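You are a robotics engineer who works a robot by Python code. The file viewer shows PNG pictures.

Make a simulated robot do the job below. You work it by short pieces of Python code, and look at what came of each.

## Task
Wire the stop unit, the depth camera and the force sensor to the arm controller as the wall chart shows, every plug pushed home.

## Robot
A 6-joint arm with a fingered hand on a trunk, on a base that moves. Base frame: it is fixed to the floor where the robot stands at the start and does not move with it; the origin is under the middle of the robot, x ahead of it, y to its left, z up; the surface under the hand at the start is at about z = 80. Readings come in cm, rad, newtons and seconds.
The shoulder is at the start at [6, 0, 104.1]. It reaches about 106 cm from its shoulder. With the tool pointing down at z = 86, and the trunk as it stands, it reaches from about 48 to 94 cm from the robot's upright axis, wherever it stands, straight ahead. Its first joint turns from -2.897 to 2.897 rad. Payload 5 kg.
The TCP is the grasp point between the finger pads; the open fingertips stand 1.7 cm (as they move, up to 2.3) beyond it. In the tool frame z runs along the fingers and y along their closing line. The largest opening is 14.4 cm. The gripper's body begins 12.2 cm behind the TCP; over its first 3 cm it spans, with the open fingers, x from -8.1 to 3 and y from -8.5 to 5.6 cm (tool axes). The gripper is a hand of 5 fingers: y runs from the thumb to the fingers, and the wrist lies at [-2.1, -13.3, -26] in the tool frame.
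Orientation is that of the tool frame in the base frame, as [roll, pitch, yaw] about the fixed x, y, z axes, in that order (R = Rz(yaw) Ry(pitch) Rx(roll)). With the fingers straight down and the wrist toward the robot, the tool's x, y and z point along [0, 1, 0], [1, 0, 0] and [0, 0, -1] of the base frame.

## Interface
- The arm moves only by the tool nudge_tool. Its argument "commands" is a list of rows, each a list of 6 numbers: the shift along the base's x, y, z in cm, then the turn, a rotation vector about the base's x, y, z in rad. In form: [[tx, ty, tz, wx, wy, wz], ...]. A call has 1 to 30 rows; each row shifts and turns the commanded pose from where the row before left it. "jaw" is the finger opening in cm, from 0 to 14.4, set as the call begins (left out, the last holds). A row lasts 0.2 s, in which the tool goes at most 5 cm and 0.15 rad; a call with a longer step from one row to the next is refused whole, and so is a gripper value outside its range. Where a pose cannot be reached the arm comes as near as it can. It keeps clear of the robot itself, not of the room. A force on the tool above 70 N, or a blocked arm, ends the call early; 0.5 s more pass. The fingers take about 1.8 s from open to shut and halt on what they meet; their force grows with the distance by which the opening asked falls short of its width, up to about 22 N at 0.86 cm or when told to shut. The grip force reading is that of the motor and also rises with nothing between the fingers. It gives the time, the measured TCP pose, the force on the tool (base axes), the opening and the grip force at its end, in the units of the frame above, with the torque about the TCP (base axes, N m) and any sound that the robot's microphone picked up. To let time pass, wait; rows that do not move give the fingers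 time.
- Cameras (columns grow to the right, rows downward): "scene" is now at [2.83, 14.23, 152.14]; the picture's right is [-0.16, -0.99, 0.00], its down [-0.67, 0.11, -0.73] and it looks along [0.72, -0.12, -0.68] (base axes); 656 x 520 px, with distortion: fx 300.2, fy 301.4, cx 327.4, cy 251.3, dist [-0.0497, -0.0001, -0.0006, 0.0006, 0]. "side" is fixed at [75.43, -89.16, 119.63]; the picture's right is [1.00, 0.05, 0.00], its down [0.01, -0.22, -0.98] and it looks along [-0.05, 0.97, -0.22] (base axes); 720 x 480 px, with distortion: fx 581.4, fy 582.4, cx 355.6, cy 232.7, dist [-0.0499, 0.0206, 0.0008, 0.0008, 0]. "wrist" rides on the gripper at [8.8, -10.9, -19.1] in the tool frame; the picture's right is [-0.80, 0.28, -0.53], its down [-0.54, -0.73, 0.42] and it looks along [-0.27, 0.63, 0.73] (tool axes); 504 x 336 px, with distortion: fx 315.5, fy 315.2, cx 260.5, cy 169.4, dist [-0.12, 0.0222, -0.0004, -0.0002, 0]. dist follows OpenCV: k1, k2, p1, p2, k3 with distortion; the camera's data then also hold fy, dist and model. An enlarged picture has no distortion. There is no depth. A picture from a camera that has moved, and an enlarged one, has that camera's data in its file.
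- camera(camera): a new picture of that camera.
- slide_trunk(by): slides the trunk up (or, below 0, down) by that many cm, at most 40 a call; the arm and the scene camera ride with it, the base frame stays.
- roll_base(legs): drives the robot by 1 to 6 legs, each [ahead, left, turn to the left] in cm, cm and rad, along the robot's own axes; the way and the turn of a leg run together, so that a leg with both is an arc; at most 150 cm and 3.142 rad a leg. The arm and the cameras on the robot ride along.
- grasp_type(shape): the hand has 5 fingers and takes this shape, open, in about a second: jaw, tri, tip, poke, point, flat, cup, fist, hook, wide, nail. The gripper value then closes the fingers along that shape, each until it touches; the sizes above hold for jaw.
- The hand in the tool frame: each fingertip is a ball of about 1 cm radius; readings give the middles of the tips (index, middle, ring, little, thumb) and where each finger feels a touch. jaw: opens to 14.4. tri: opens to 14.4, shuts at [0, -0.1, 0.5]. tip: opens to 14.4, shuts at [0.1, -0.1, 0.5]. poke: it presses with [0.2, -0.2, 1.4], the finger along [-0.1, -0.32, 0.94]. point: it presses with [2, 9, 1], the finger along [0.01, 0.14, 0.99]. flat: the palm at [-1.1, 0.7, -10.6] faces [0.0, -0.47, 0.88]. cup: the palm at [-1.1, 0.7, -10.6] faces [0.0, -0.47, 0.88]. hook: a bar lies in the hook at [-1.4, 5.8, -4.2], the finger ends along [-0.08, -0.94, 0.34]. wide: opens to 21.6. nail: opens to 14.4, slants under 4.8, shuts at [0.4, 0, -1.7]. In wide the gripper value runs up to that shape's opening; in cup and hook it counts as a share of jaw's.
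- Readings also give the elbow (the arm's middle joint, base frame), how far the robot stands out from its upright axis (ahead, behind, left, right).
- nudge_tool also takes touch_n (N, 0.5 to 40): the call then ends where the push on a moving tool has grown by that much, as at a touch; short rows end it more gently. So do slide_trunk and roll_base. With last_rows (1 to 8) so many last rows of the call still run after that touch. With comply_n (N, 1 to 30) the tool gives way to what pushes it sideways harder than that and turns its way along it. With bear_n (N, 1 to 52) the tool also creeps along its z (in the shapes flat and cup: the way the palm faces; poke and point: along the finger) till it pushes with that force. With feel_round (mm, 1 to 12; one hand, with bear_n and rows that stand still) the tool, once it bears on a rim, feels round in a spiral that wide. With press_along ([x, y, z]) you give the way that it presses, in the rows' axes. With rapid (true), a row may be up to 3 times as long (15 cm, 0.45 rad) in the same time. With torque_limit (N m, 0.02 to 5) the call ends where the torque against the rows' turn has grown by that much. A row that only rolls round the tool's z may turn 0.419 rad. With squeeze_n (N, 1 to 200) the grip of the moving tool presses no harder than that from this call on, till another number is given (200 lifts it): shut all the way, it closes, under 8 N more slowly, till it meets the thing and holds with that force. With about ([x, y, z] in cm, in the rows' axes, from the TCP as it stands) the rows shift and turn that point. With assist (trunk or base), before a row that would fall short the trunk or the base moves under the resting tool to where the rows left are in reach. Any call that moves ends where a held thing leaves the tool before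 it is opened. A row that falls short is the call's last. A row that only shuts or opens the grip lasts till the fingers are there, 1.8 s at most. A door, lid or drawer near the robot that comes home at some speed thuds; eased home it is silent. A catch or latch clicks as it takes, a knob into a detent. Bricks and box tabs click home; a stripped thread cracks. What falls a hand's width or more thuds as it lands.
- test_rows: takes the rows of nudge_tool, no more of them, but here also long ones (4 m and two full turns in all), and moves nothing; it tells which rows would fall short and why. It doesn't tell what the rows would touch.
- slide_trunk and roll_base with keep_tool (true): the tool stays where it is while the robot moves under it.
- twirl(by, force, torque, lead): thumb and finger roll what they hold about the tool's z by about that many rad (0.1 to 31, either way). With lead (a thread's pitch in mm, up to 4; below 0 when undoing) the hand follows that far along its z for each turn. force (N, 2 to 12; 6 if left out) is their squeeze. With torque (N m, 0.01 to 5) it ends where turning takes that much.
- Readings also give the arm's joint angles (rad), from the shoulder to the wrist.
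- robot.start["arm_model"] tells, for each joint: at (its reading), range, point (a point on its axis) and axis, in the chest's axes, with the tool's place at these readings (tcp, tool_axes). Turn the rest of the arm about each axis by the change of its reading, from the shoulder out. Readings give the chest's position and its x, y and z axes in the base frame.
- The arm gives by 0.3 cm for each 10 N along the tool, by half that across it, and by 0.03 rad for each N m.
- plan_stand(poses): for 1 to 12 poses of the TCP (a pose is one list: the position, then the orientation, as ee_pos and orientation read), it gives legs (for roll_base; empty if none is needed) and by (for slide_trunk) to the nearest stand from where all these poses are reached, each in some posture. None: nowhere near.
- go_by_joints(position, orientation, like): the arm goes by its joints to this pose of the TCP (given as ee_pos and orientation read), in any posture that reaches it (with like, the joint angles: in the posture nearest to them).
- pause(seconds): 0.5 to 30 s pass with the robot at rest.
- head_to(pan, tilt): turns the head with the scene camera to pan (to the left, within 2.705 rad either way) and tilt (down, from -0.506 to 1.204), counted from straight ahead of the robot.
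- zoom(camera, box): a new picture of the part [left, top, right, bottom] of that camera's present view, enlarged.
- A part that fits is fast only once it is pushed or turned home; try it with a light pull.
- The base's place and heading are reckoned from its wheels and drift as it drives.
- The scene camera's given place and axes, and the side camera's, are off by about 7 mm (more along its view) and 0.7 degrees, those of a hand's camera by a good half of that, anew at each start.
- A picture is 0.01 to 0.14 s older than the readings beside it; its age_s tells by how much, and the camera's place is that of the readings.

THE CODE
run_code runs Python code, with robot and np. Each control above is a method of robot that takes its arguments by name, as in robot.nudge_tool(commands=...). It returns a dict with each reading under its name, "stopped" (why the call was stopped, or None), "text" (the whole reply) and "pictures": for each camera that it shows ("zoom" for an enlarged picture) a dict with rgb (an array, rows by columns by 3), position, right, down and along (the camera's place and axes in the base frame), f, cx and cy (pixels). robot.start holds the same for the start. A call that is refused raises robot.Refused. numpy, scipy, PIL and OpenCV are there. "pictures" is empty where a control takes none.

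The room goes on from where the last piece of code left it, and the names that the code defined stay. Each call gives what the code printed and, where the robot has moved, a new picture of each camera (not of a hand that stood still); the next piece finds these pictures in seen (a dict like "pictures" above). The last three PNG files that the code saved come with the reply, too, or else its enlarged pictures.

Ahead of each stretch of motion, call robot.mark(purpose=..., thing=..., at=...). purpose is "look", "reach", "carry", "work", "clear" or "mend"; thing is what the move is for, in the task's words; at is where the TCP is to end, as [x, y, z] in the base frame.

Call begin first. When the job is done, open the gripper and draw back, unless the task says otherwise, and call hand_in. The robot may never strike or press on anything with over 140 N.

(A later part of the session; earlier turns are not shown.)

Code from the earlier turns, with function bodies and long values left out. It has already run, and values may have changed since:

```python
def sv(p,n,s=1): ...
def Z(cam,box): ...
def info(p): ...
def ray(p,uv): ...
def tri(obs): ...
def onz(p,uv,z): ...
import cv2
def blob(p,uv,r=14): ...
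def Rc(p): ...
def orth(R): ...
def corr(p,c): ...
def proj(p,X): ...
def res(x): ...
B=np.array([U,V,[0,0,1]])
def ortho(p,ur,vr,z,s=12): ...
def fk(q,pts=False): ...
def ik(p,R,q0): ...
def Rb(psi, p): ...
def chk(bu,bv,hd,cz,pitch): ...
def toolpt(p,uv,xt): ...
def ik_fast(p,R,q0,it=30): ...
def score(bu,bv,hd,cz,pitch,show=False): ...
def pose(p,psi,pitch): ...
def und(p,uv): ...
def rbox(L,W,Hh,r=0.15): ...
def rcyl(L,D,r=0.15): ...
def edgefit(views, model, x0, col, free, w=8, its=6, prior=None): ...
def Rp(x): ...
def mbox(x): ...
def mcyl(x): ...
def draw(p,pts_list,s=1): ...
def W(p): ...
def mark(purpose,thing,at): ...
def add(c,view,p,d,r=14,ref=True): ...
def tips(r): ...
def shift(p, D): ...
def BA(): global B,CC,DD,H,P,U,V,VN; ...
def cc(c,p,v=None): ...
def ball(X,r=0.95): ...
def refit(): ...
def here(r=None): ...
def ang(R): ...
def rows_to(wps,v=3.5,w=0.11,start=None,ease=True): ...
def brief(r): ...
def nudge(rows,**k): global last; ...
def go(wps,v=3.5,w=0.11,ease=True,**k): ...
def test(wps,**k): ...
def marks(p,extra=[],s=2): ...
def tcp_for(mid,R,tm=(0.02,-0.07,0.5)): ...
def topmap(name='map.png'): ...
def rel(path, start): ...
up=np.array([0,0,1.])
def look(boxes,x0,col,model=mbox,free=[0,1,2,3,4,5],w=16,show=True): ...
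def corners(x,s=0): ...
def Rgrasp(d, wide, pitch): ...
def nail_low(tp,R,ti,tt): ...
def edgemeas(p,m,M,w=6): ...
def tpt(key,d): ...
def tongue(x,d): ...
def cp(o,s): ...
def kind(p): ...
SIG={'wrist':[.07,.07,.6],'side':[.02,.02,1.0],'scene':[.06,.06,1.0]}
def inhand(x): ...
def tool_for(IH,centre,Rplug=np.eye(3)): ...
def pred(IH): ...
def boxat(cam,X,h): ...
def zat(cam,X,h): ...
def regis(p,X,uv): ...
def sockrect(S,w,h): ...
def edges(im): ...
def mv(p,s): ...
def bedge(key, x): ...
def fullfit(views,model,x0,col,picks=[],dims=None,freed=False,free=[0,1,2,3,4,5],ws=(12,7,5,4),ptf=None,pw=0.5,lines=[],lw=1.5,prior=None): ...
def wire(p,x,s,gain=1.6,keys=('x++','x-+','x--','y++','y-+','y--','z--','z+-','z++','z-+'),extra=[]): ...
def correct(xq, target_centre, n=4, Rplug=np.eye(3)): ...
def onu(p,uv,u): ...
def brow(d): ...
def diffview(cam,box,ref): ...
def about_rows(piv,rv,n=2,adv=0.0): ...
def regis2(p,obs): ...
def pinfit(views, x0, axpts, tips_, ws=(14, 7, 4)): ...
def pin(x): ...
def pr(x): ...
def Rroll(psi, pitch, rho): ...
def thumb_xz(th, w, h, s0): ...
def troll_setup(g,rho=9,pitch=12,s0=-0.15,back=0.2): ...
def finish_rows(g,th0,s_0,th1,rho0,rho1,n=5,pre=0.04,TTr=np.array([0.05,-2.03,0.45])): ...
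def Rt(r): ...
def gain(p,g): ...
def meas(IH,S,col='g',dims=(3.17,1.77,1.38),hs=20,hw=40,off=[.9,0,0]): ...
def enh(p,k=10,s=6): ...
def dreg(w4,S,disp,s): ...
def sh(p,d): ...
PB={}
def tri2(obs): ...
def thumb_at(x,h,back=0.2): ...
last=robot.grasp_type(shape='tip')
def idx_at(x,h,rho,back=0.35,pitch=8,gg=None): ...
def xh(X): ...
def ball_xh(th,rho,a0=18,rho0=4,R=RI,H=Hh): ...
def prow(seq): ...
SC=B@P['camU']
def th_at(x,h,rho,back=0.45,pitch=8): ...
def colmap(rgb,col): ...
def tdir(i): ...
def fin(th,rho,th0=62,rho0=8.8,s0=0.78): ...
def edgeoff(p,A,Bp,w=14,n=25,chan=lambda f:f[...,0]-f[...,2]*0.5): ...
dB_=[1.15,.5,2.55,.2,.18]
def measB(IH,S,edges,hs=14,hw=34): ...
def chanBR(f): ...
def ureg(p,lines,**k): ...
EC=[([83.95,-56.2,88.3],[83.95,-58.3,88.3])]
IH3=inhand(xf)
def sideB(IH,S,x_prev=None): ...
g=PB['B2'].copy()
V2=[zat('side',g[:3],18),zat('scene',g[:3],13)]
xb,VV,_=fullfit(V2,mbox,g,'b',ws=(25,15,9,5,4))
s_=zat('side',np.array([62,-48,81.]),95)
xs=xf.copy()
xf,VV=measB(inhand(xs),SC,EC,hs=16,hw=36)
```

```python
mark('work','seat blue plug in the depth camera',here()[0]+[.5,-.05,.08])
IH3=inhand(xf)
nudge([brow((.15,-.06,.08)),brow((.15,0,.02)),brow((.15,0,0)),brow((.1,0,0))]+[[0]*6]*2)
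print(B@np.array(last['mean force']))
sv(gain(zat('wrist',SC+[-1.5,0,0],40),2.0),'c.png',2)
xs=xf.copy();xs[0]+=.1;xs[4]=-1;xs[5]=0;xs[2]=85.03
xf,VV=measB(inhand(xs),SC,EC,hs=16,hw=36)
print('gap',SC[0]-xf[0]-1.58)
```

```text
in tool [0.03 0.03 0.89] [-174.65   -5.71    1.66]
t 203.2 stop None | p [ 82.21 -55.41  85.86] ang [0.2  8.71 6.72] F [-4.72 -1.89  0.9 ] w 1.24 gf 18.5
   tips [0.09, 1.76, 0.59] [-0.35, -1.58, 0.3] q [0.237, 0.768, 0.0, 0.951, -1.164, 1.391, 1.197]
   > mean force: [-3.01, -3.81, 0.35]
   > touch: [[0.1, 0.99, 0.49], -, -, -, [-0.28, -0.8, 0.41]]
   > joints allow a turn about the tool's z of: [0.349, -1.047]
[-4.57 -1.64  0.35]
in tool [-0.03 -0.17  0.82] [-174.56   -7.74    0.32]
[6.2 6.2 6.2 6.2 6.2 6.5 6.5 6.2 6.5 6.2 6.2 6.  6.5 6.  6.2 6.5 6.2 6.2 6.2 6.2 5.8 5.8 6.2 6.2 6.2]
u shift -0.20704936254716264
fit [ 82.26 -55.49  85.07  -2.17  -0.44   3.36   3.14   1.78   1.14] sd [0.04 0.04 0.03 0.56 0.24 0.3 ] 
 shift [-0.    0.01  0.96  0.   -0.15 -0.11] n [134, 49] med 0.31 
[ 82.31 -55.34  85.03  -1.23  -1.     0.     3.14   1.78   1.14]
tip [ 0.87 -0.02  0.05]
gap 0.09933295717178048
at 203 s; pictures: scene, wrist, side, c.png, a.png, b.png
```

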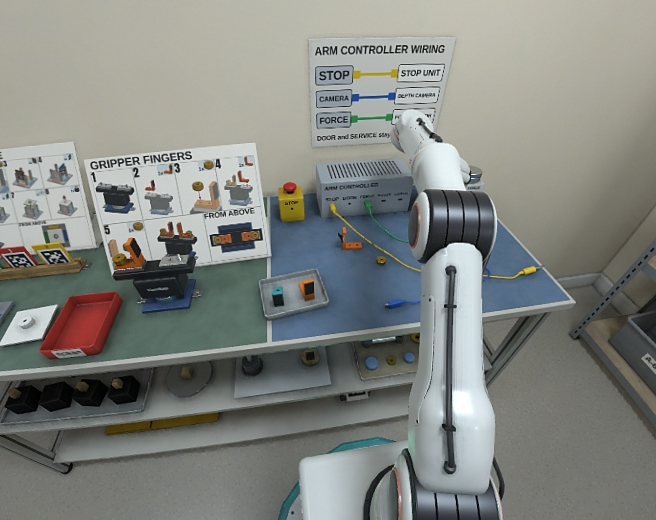

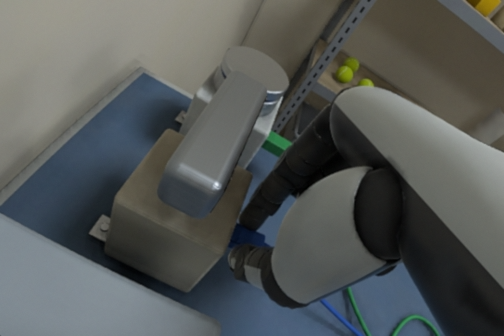

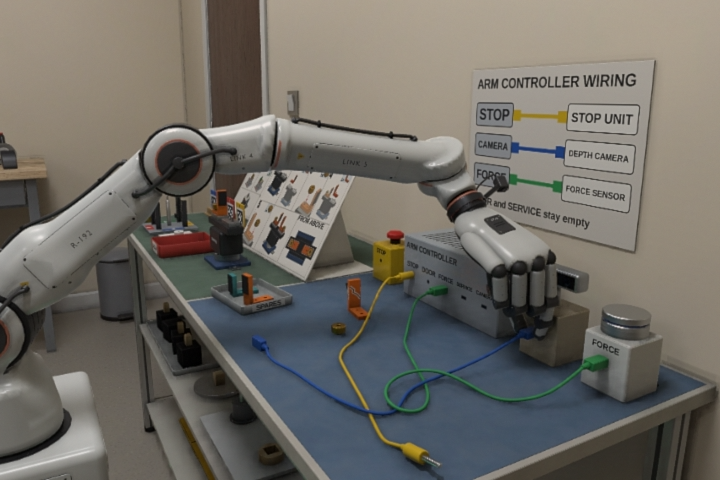

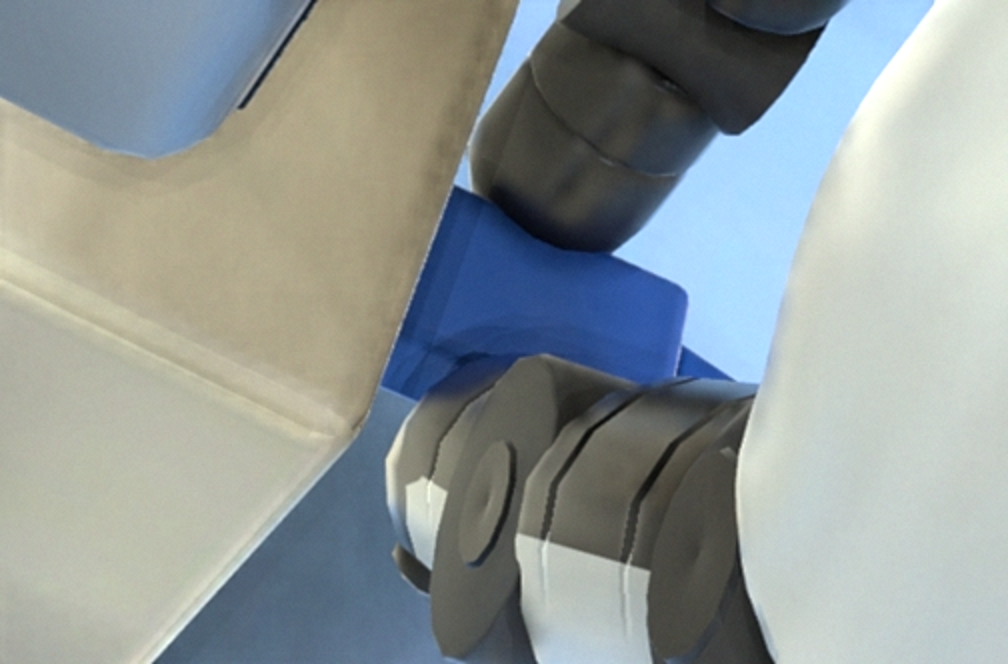

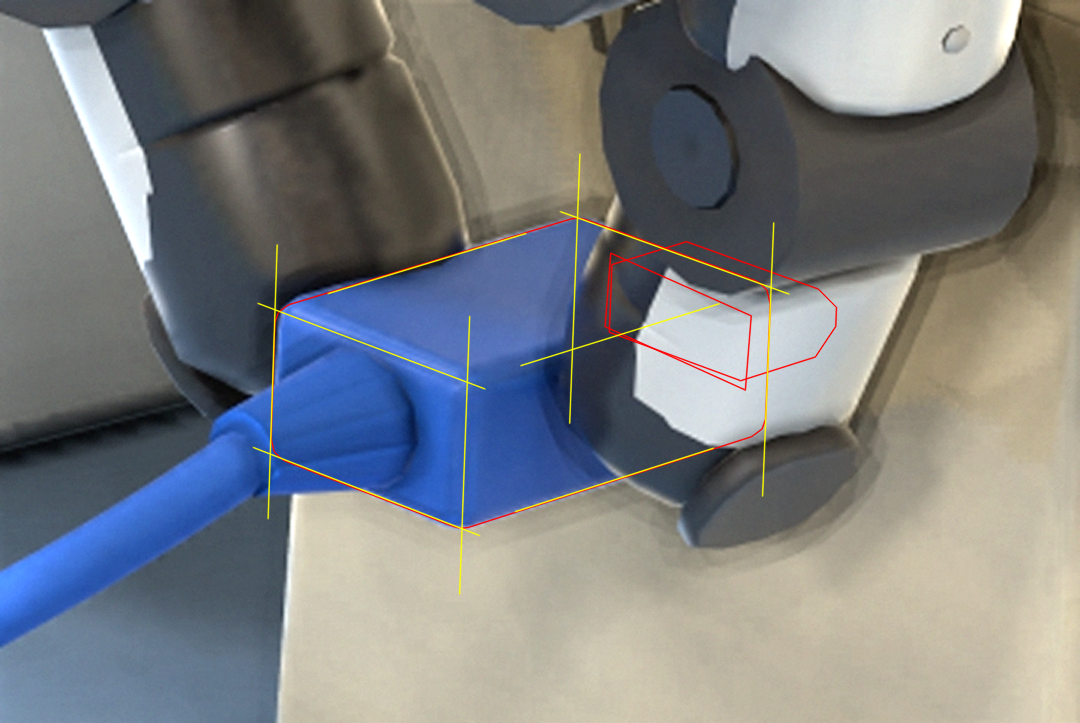

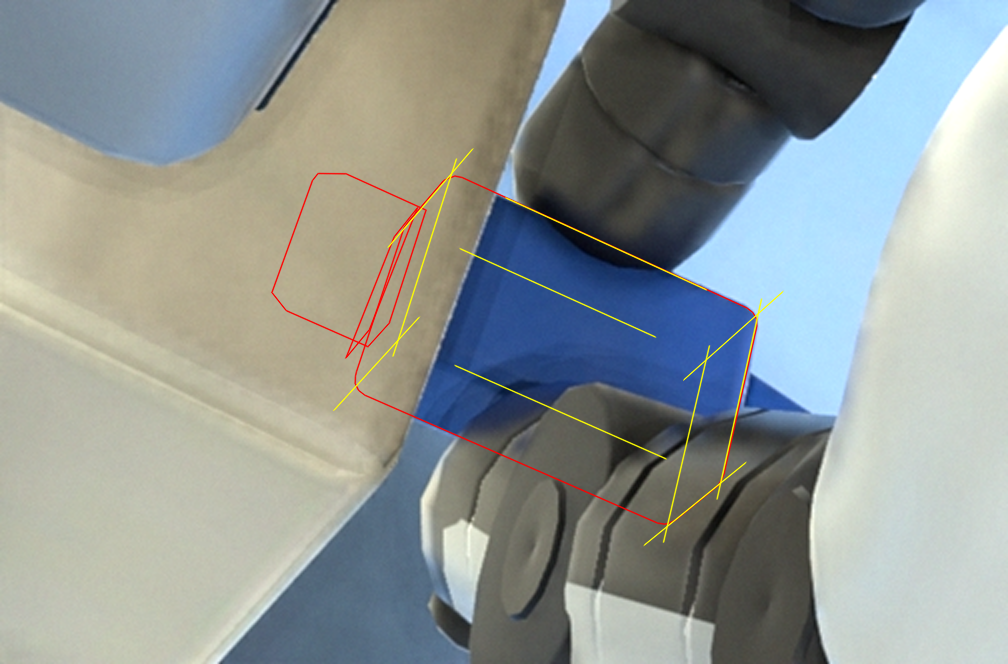

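```python
p_,R_=here()
mark('clear','blue plug in the depth camera',[78.5,-54.5,91.5])
p0=p_+[-.1,.08,0]
rows=[brow((-.25,.08,0)),[0]*6]+rows_to([(p0+[-.4,0,3.0],R_),(np.array([78.5,-54.3,91.]),Rroll(4,9,-4))],v=2.2,start=(p0,R_))
nudge(rows,jaw=2.7)
g=xb.copy();g[2:5]=[80.97,0,0];ee=Rb(g[5],0)[:,1];dd=Rb(g[5],0)[:,0]
TTh=np.array([-0.02,-1.91,0.47])
pS,RS=th_at(-0.72,3.3,9,back=0.5,pitch=10)
wps=[(np.array([68,-47,92.5]),Rroll(35,10,0)),(np.array([54,-34,90.]),Rroll(84,10,6)),(pS+[.3,-.2,2.2],RS),(pS,RS)]
test(wps+[th_at(-2.7,2.1,9,.5,10),th_at(-3.3,1.27,0,.5,10)])
mark('reach','blue plug for CAMERA',pS)
go(wps,v=3.2,w=0.11,jaw=1.55)
c=g[:3]+[0,0,.6]
a=zat('side',c,26);b=zat('scene',c,18);w_=zat('wrist',c,50)
SIG['wrist']=[.1,.1,.05]
xf,VV,_=fullfit([a,b,gain(w_,2)],mbox,g,'b',free=[0,1,5],ws=(15,9,5,4))
dtrue=B@(VV[2]['position']-w_['position']);print('hand true - read',dtrue)
g=xf.copy();ee=Rb(g[5],0)[:,1];dd=Rb(g[5],0)[:,0]
T=tips(last)@B.T;print('read',xh(T[0]),xh(T[4]));print('true',xh(T[0]+dtrue),xh(T[4]+dtrue));print('cmd-read',pS-here()[0])
sv(draw(gain(a,1.8),[ball(tips(last)[i],rr) for i,rr in((0,.92),(4,1.08))]+[mbox(xf)],1.5),'a.png')
sv(draw(VV[2],[mbox(xf)],2),'c.png')
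sv(gain(zat('side',SC+[-1.5,0,0],14),2.0),'b.png',1.3)
```

```text
t 205.3 stop None | p [ 78.54 -54.1   91.04] ang [4.17 9.31 4.39] F [-1.01 -0.67 -0.6 ] w 2.77 gf 0.1
   tips [0.08, 2.53, 0.62] [0.0, -2.54, 0.47] q [0.262, 0.576, 0.0, 1.121, -1.072, 1.326, 1.122]
   > joints allow a turn about the tool's z of: [0.524, -2.269]
every row is in reach
fingertips at the last pose, as now bent (base frame): [[57.1, -0.1, 81.2], [56.4, -3.9, 88.2], [57.6, -6.2, 89.0], [58.6, -7.6, 89.6], [53.3, -3.4, 81.3]]
t 209.8 stop None | p [ 48.68 -30.55  83.71] ang [98.24 10.04 -9.18] F [-0.62 -0.44 -0.4 ] w 1.6 gf 0.0
   tips [0.13, 1.83, 0.61] [0.01, -1.98, 0.36] q [0.459, -0.225, 0.0, 2.234, 0.251, 1.011, -1.089]
   > joints allow a turn about the tool's z of: [4.363, -1.571]
fit [ 47.15 -29.94  80.97   0.     0.    97.97   3.13   1.16   1.75] sd [0.03 0.06 0.2 ] 
 shift [-0.    0.01 -0.03 -0.    0.    0.77 -0.1  -0.19  0.1 ] n [69, 98, 44] med 0.2 
hand true - read [ 0.13  0.17 -0.1 ]
read [ 3.15  2.78 -0.57] [-0.58  3.61 -0.75]
true [ 3.3   2.68 -0.42] [-0.42  3.51 -0.6 ]
cmd-read [-0.22  0.22 -0.18]
at 210 s; pictures: scene, wrist, side, a.png, c.png, b.png
```

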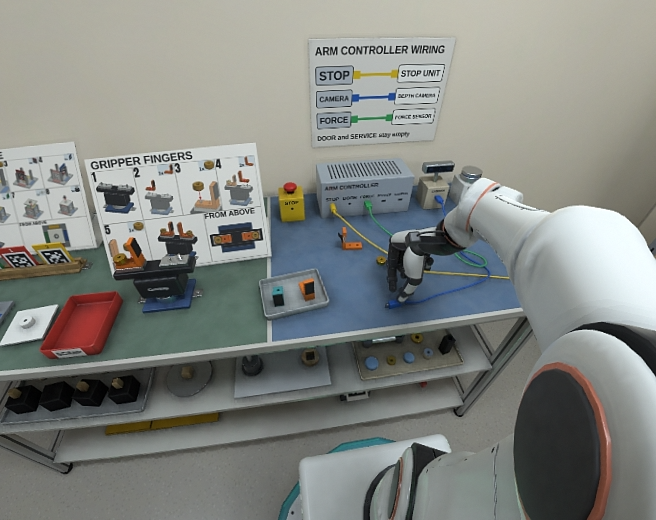

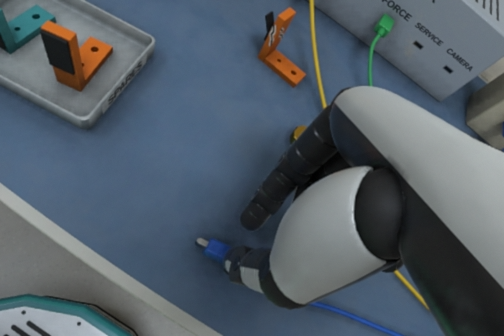

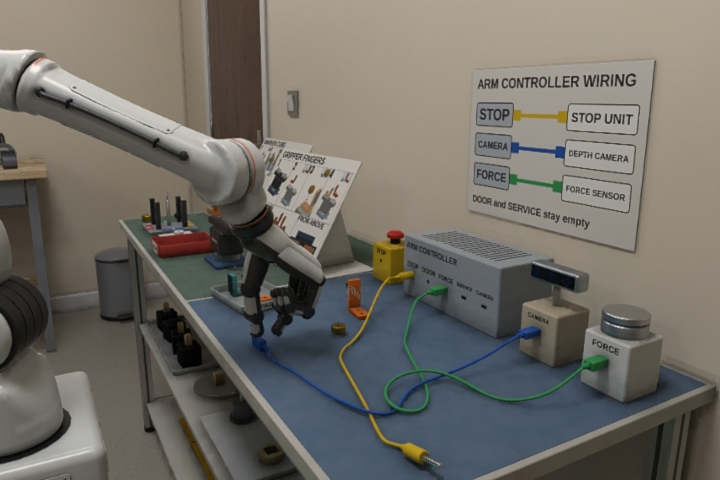

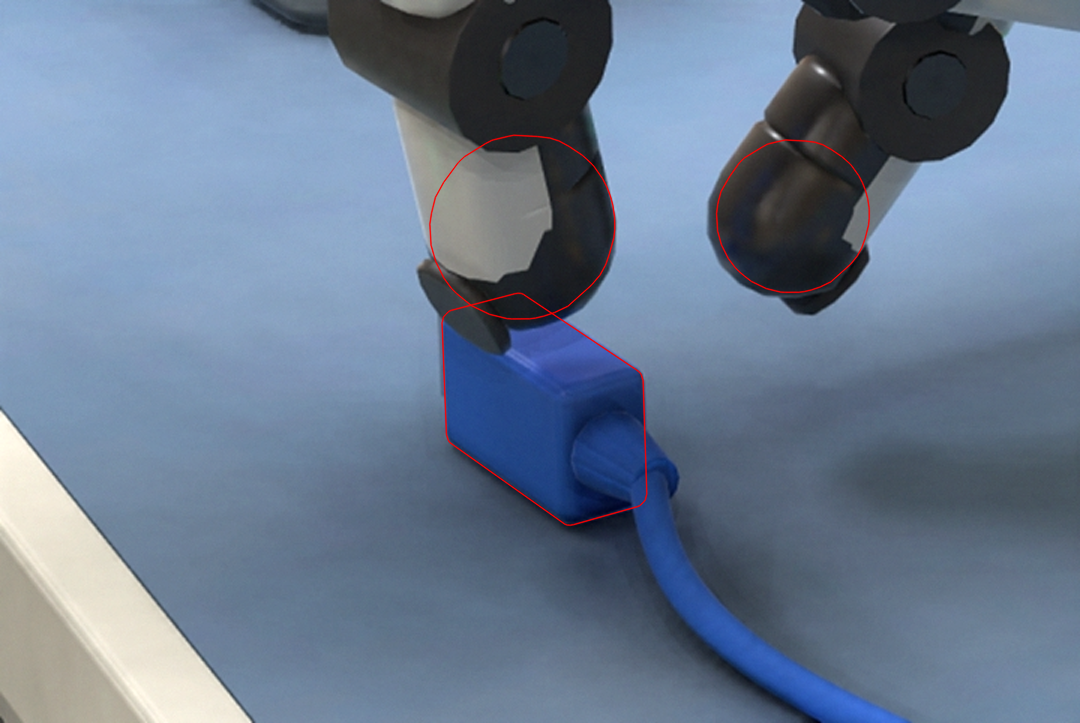

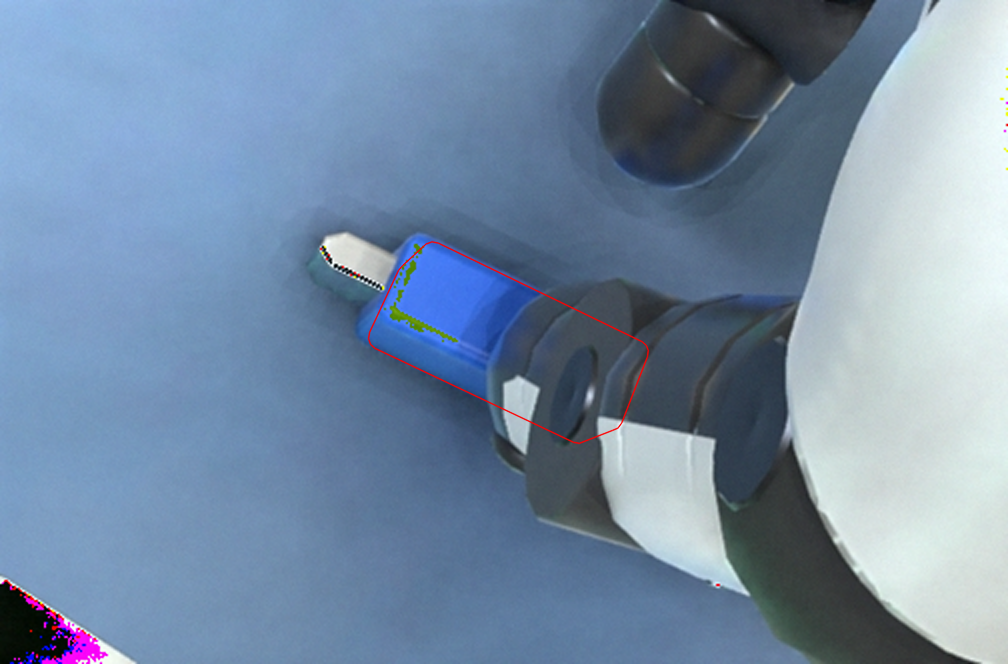

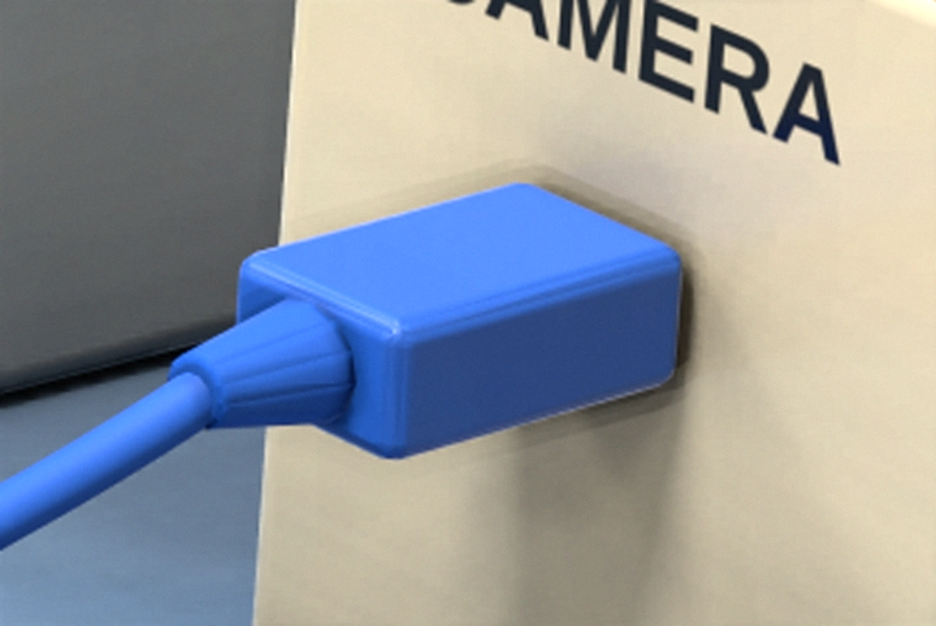

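```python
def gain(p,g_):
    q=dict(p);q['rgb']=np.clip(p['rgb'].astype(float)*g_,0,255).astype(np.uint8);return q
xf,VV,_=fullfit([a,b,gain(w_,1.6)],mbox,g,'b',free=[0,1,5],ws=(15,9,5,4))
dtrue=B@(VV[2]['position']-w_['position']);print('hand true - read',dtrue)
T=tips(last)@B.T;print('read',xh(T[0]),xh(T[4]));print('true',xh(T[0]+dtrue),xh(T[4]+dtrue))
tx=xh(T[4]+dtrue*0.5);print(tx)
assert abs(tx[0]+.74)<.4
mark('work','roll the blue plug for CAMERA flat',th_at(-3.2,1.27,0,.5,10)[0])
sft=ee*(-0.74-tx[0])+dd*(-0.5-tx[2])
nudge([brow(sft*.6+[0,0,-.2]),brow(sft*.4+[0,0,-.2])]+[brow((0,0,-.09))]*9,touch_n=2.5)
T=tips(last)@B.T;print('index',xh(T[0]),'thumb',xh(T[4]));print('contact dir',tdir(0),tdir(4))
a=zat('side',c,22);sv(draw(gain(a,1.8),[ball(tips(last)[i],rr) for i,rr in((0,.92),(4,1.08))]+[mbox(xf)],1.5),'a.png')
```

```text
fit [ 47.15 -29.93  80.97   0.     0.    97.94   3.13   1.16   1.75] sd [0.03 0.06 0.2 ] 
 shift [-0.    0.01 -0.01 -0.01  0.    0.78  0.01 -0.14  0.11] n [69, 94, 65] med 0.23 
hand true - read [ 0.15  0.05 -0.08]
read [ 3.15  2.78 -0.57] [-0.58  3.61 -0.75]
true [ 3.3   2.69 -0.54] [-0.42  3.52 -0.72]
[-0.5   3.57 -0.74]
t 212.1 stop stopped in row 9: the force on the tool changed by as much as was asked; the commanded pose now lies on the row's line, as far along as the tool got | p [ 48.35 -30.28  82.96] ang [98.24 10.04 -9.18] F [-0.49  0.54  2.1 ] w 1.55 gf 0.1
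   tips [0.13, 1.83, 0.61] [-0.02, -1.92, 0.41] q [0.456, -0.23, 0.0, 2.257, 0.265, 0.988, -1.089]
   > touch: [-, -, -, -, [-0.21, -1.52, 1.36]]
   > joints allow a turn about the tool's z of: [4.363, -1.571]
   > stopped in row 9: the force on the tool changed by as much as was asked; the commanded pose now lies on the row's line, as far along as the tool got
index [ 2.86  2.03 -0.26] thumb [-0.82  2.79 -0.46]
contact dir None [ 0.24 -1.02 -0.02]
at 212 s; pictures: scene, wrist, side, a.png
```

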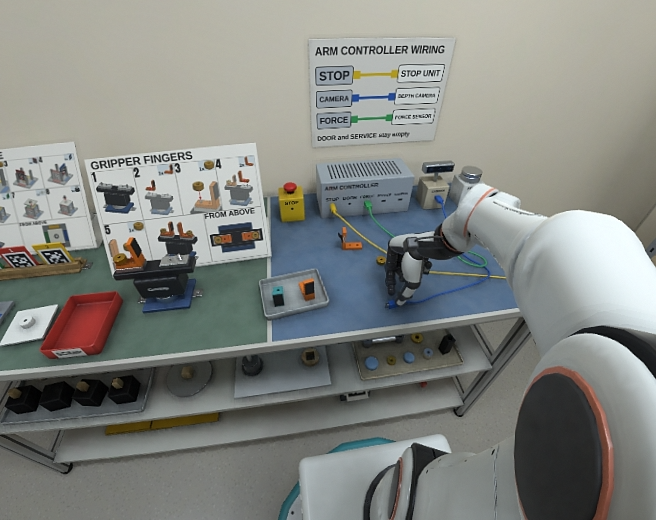

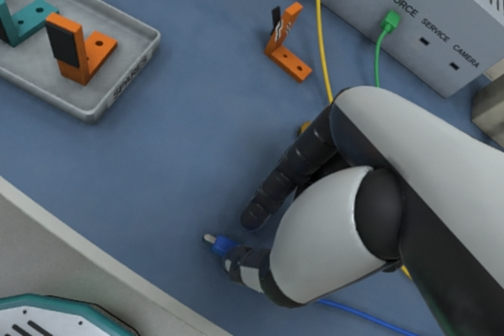

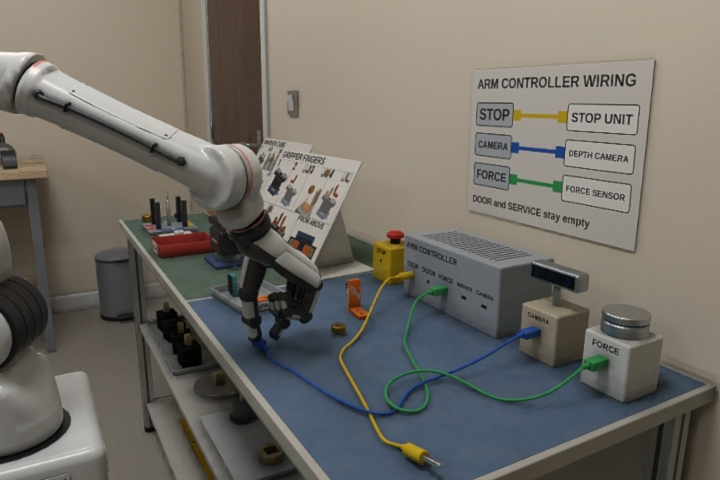

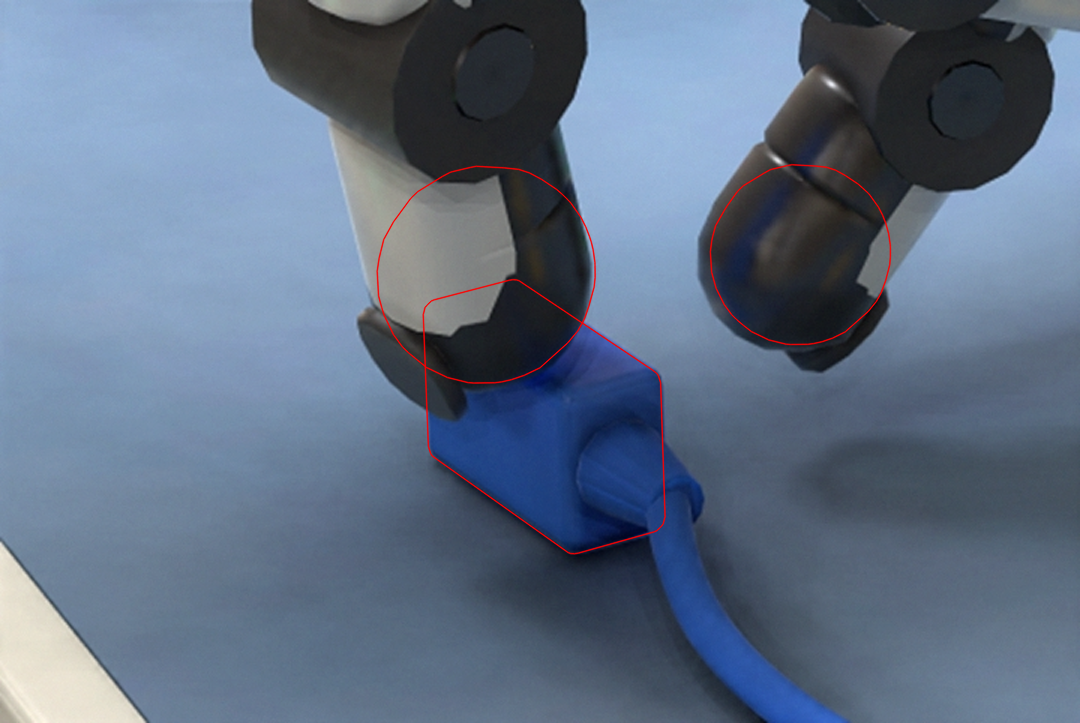

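```python
ths=(0,0,0,3,8,14,20,26,32,38,44,50,55,60)
X=[ee*thumb_xz(t,1.18,1.77,-0.18)[0]+up*thumb_xz(t,1.18,1.77,-0.18)[1] for t in ths]
nudge(rel(X[1:],X[0]),bear_n=3,press_along=[0,0,-1])
T=tips(last)@B.T;print('index',xh(T[0]),'thumb',xh(T[4]))
print('contact dir',tdir(0),tdir(4))
c=g[:3]-ee*1.0+[0,0,.2]
a=zat('side',c,22);w_=zat('wrist',c,44)
sv(draw(gain(a,1.8),[ball(tips(last)[i],rr) for i,rr in((0,.92),(4,1.08))],1.5),'a.png');sv(gain(w_,1.8),'c.png',2)
```

```text
t 215.2 stop None | p [ 46.51 -30.4   82.15] ang [98.22 10.04 -9.06] F [ 0.29 -1.24  1.3 ] w 1.64 gf 0.0
   tips [0.13, 1.83, 0.61] [-0.02, -1.92, 0.41] q [0.485, -0.267, 0.0, 2.311, 0.281, 0.986, -1.133]
   > touch: [[-0.02, 0.89, 0.8], -, -, -, [-0.13, -0.89, 0.61]]
   > joints allow a turn about the tool's z of: [4.363, -1.571]
index [ 1.02  1.22 -0.13] thumb [-2.66  1.98 -0.33]
contact dir [-0.96 -0.06 -0.12] [ 0.98 -0.38 -0.07]
at 215 s; pictures: scene, wrist, side, a.png, c.png
```

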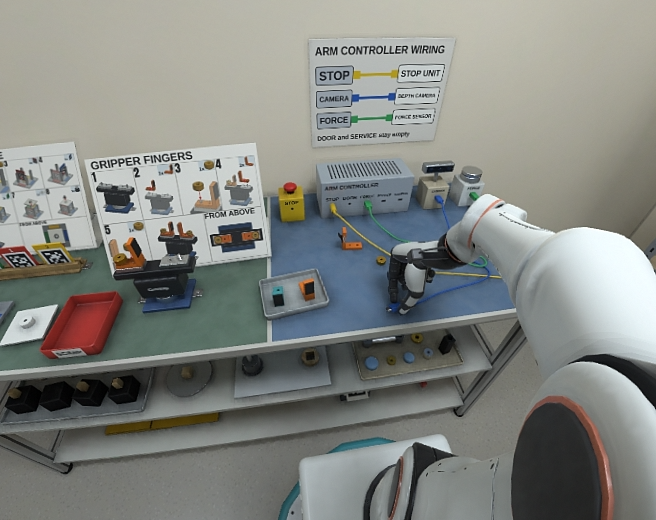

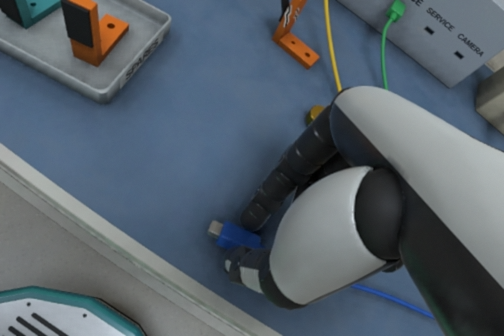

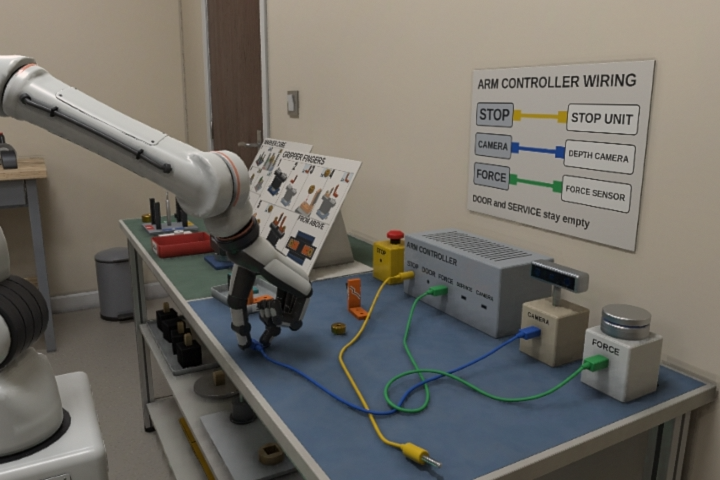

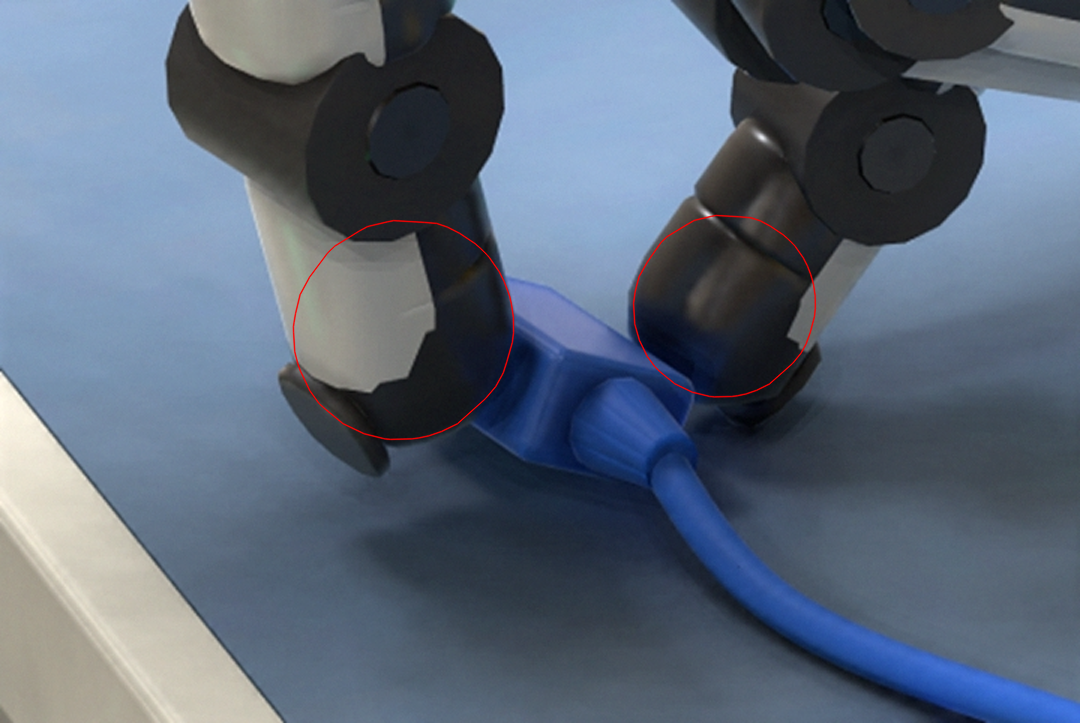

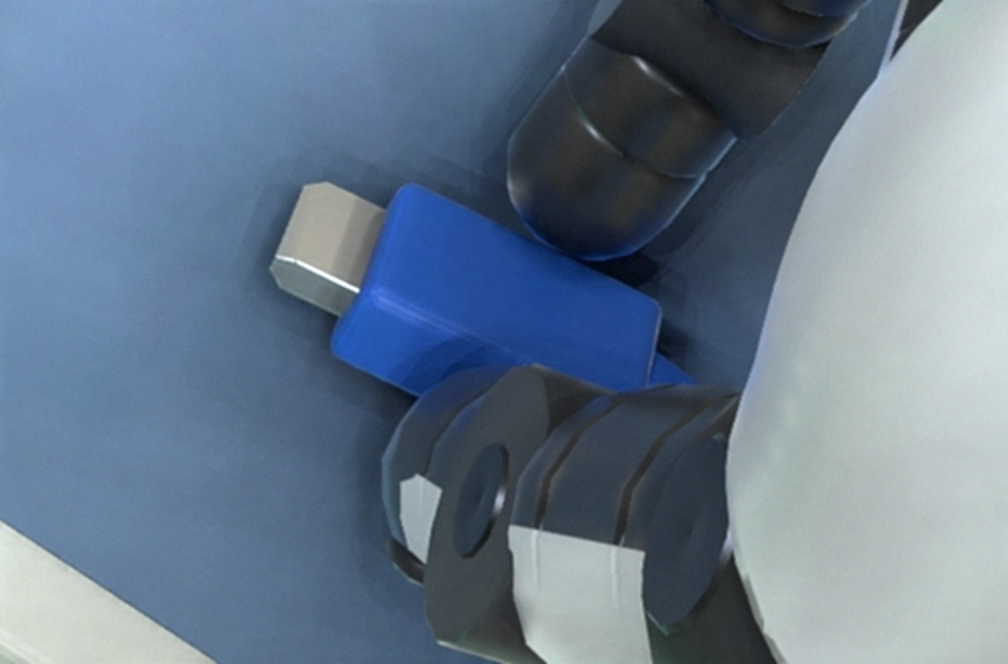

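```python
def fin(th,rho,th0=67,rho0=9,s0=0.87):
    t=np.radians(th);s=s0+np.radians((th-th0)-(rho0-rho));R=Rroll(g[5],10,rho)
    return ee*(s*np.cos(t)-2.77*np.sin(t))+up*(s*np.sin(t)+2.77*np.cos(t))-R@TTh,R
sched=[(67,9),(69.5,7.8),(72.5,6.3),(75.5,4.8),(78.5,3.2),(81.5,1.6),(84,0.2)]
seq=[fin(*q) for q in sched]
print([xh(p+R@np.array([0.13,1.83,0.61])-seq[0][0]-seq[0][1]@np.array([0.13,1.83,0.61])+T[0]).tolist() for p,R in seq])
nudge(prow(seq)+[[0]*6])
T=tips(last)@B.T;print('index',xh(T[0]),'thumb',xh(T[4]));print('contact dir',tdir(0),tdir(4))
c=g[:3]-ee*1.3
a=zat('side',c,20);sv(gain(a,1.8),'b.png',1.2)
if last['touch'][0] is not None and last['touch'][4] is not None:
    mark('reach','blue plug for CAMERA',here()[0])
    nudge([[0]*6]*3,jaw=0,squeeze_n=10)
    print('contact dir',tdir(0),tdir(4))
a=zat('side',c,20);w_=zat('wrist',c,40);b=zat('scene',c,15)
sv(gain(a,1.8),'a.png',1.2);sv(gain(w_,1.8),'c.png',2)
```

```text
[[1.02, 1.22, -0.13], [0.96, 1.22, -0.13], [0.89, 1.22, -0.13], [0.82, 1.22, -0.13], [0.76, 1.22, -0.13], [0.69, 1.21, -0.13], [0.64, 1.21, -0.13]]
t 216.8 stop None | p [ 46.1  -30.51  81.69] ang [98.23  9.8  -0.32] F [ 0.1  -0.41  2.6 ] w 1.43 gf 0.1
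   tips [0.13, 1.83, 0.61] [-0.05, -1.89, 0.5] q [0.572, -0.353, 0.0, 2.431, 0.52, 0.925, -1.377]
   > touch: [[0.14, 0.92, 0.67], -, -, -, [-0.53, -1.65, 1.2]]
   > joints allow a turn about the tool's z of: [0.349, -1.396]
index [ 0.71  1.03 -0.18] thumb [-3.01  1.13 -0.39]
contact dir [-0.91 -0.05  0.02] [ 0.24 -0.77 -0.35]
t 218.3 stop None | p [ 46.1  -30.49  81.67] ang [98.25  9.91 -0.43] F [-0.72 -0.02  0.2 ] w 1.4 gf 10.7
   tips [0.04, 1.58, 0.49] [-0.05, -1.77, 0.32] q [0.571, -0.351, 0.0, 2.431, 0.517, 0.927, -1.375]
   > mean force: [-0.31, -0.3, 1.4]
   > touch: [[0.09, 0.89, 0.48], -, -, -, [-0.12, -1.05, 0.64]]
   > joints allow a turn about the tool's z of: [0.349, -1.396]
contact dir [-0.69  0.02  0.04] [ 0.72 -0.33 -0.01]
at 218 s; pictures: scene, wrist, side, b.png, a.png, c.png
```

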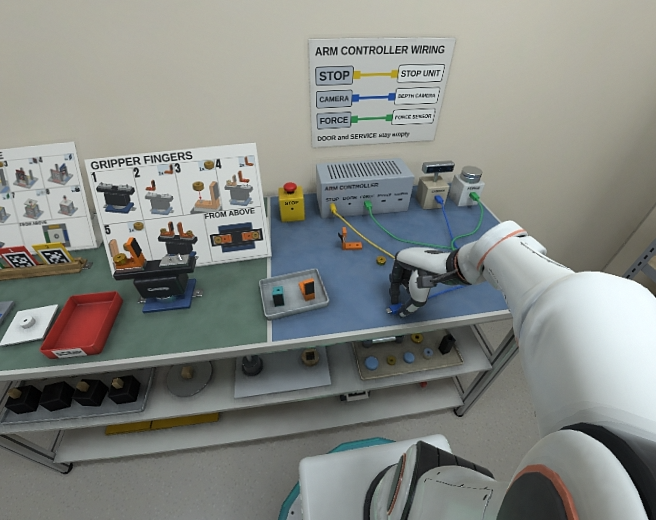

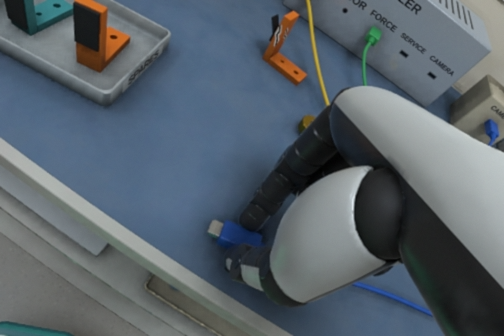

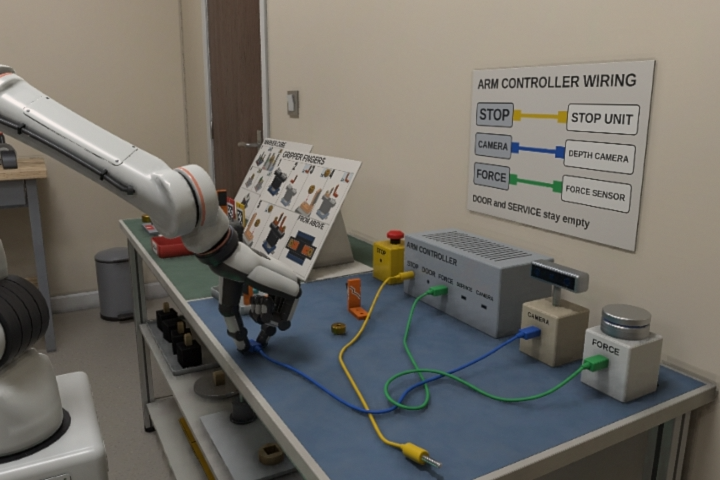

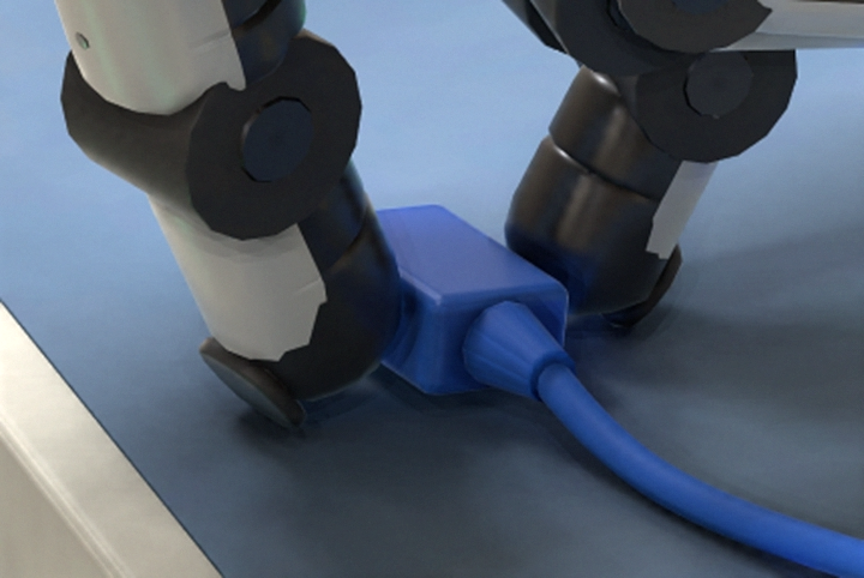

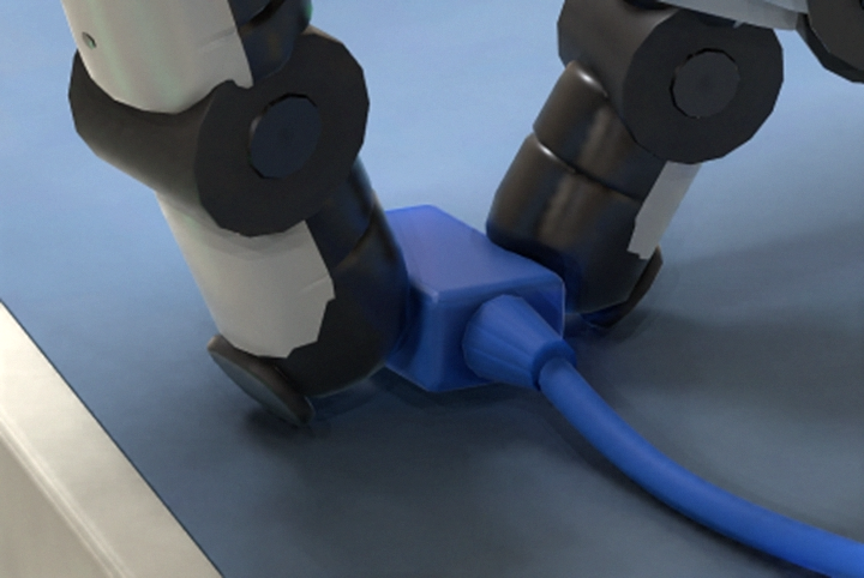

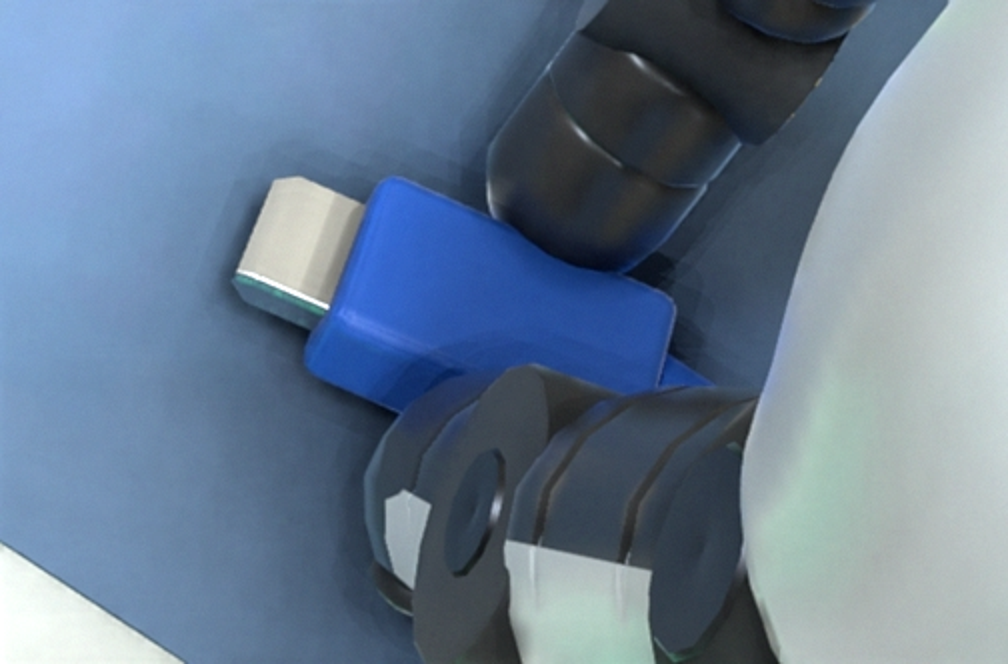

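```python
T=tips(last)@B.T
xn=np.r_[(T[0]+T[4])/2+dd*0.3+[0,0,-.48],5,0,g[5],3.14,1.78,1.14]
xf,VV,_=fullfit([gain(a,1.5),gain(b,1.3),gain(w_,1.8)],mbox,xn,'b',ws=(15,9,5,4),prior=lambda x:(x[3:6]-xn[3:6])/[3.,2,3]);print(xn)
dtrue=B@(VV[2]['position']-w_['position']);print(dtrue)
xg=xf.copy();xg[:3]-=dtrue*0.7;IH=inhand(xg)
ims=[cv2.resize(wire(p,xf,1,1.0,extra=[tongue(xf,dB_)]),(660,480)) for p in VV];sv(np.hstack(ims),'c.png')
SK=B@P['CAM']
pp,Rq=tool_for(IH,SK-[2.55+3.0,0,0]);print(pp,ang(Rq))
p_,R_=here()
wps=[(p_+[.1,-.1,2],R_),(np.array([49.5,-33.5,90.5]),Rroll(88,10,-1)),(np.array([60,-38.5,93.]),Rroll(50,10,-3)),(np.array([72,-42,90.]),Rroll(12,10,-5)),(pp,Rq)]
test(wps)
```

```text
fit [ 45.88 -30.13  80.78   3.45  -0.31 101.62   3.14   1.78   1.14] sd [0.04 0.07 0.05 2.06 1.1  0.7 ] 
 shift [ 0.    0.    2.12 -0.    0.1  -5.78  0.08 -0.04 -0.03] n [32, 50, 82] med 0.51 
[ 45.95 -30.14  80.79   5.     0.    97.97   3.14   1.78   1.14]
[ 0.05 -0.04  0.06]
in tool [ 0.26 -0.19  1.  ] [-176.39   -9.61   -3.43]
[ 77.97 -42.94  85.99] [-3.38  9.8   3.04]
every row is in reach
fingertips at the last pose, as now bent (base frame): [[89.8, 3.4, 85.6], [86.2, 4.4, 93.7], [83.8, 3.5, 94.3], [82.3, 2.8, 94.7], [88.1, 6.4, 85.5]]
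at 218 s; pictures: scene, wrist, side, c.png
```

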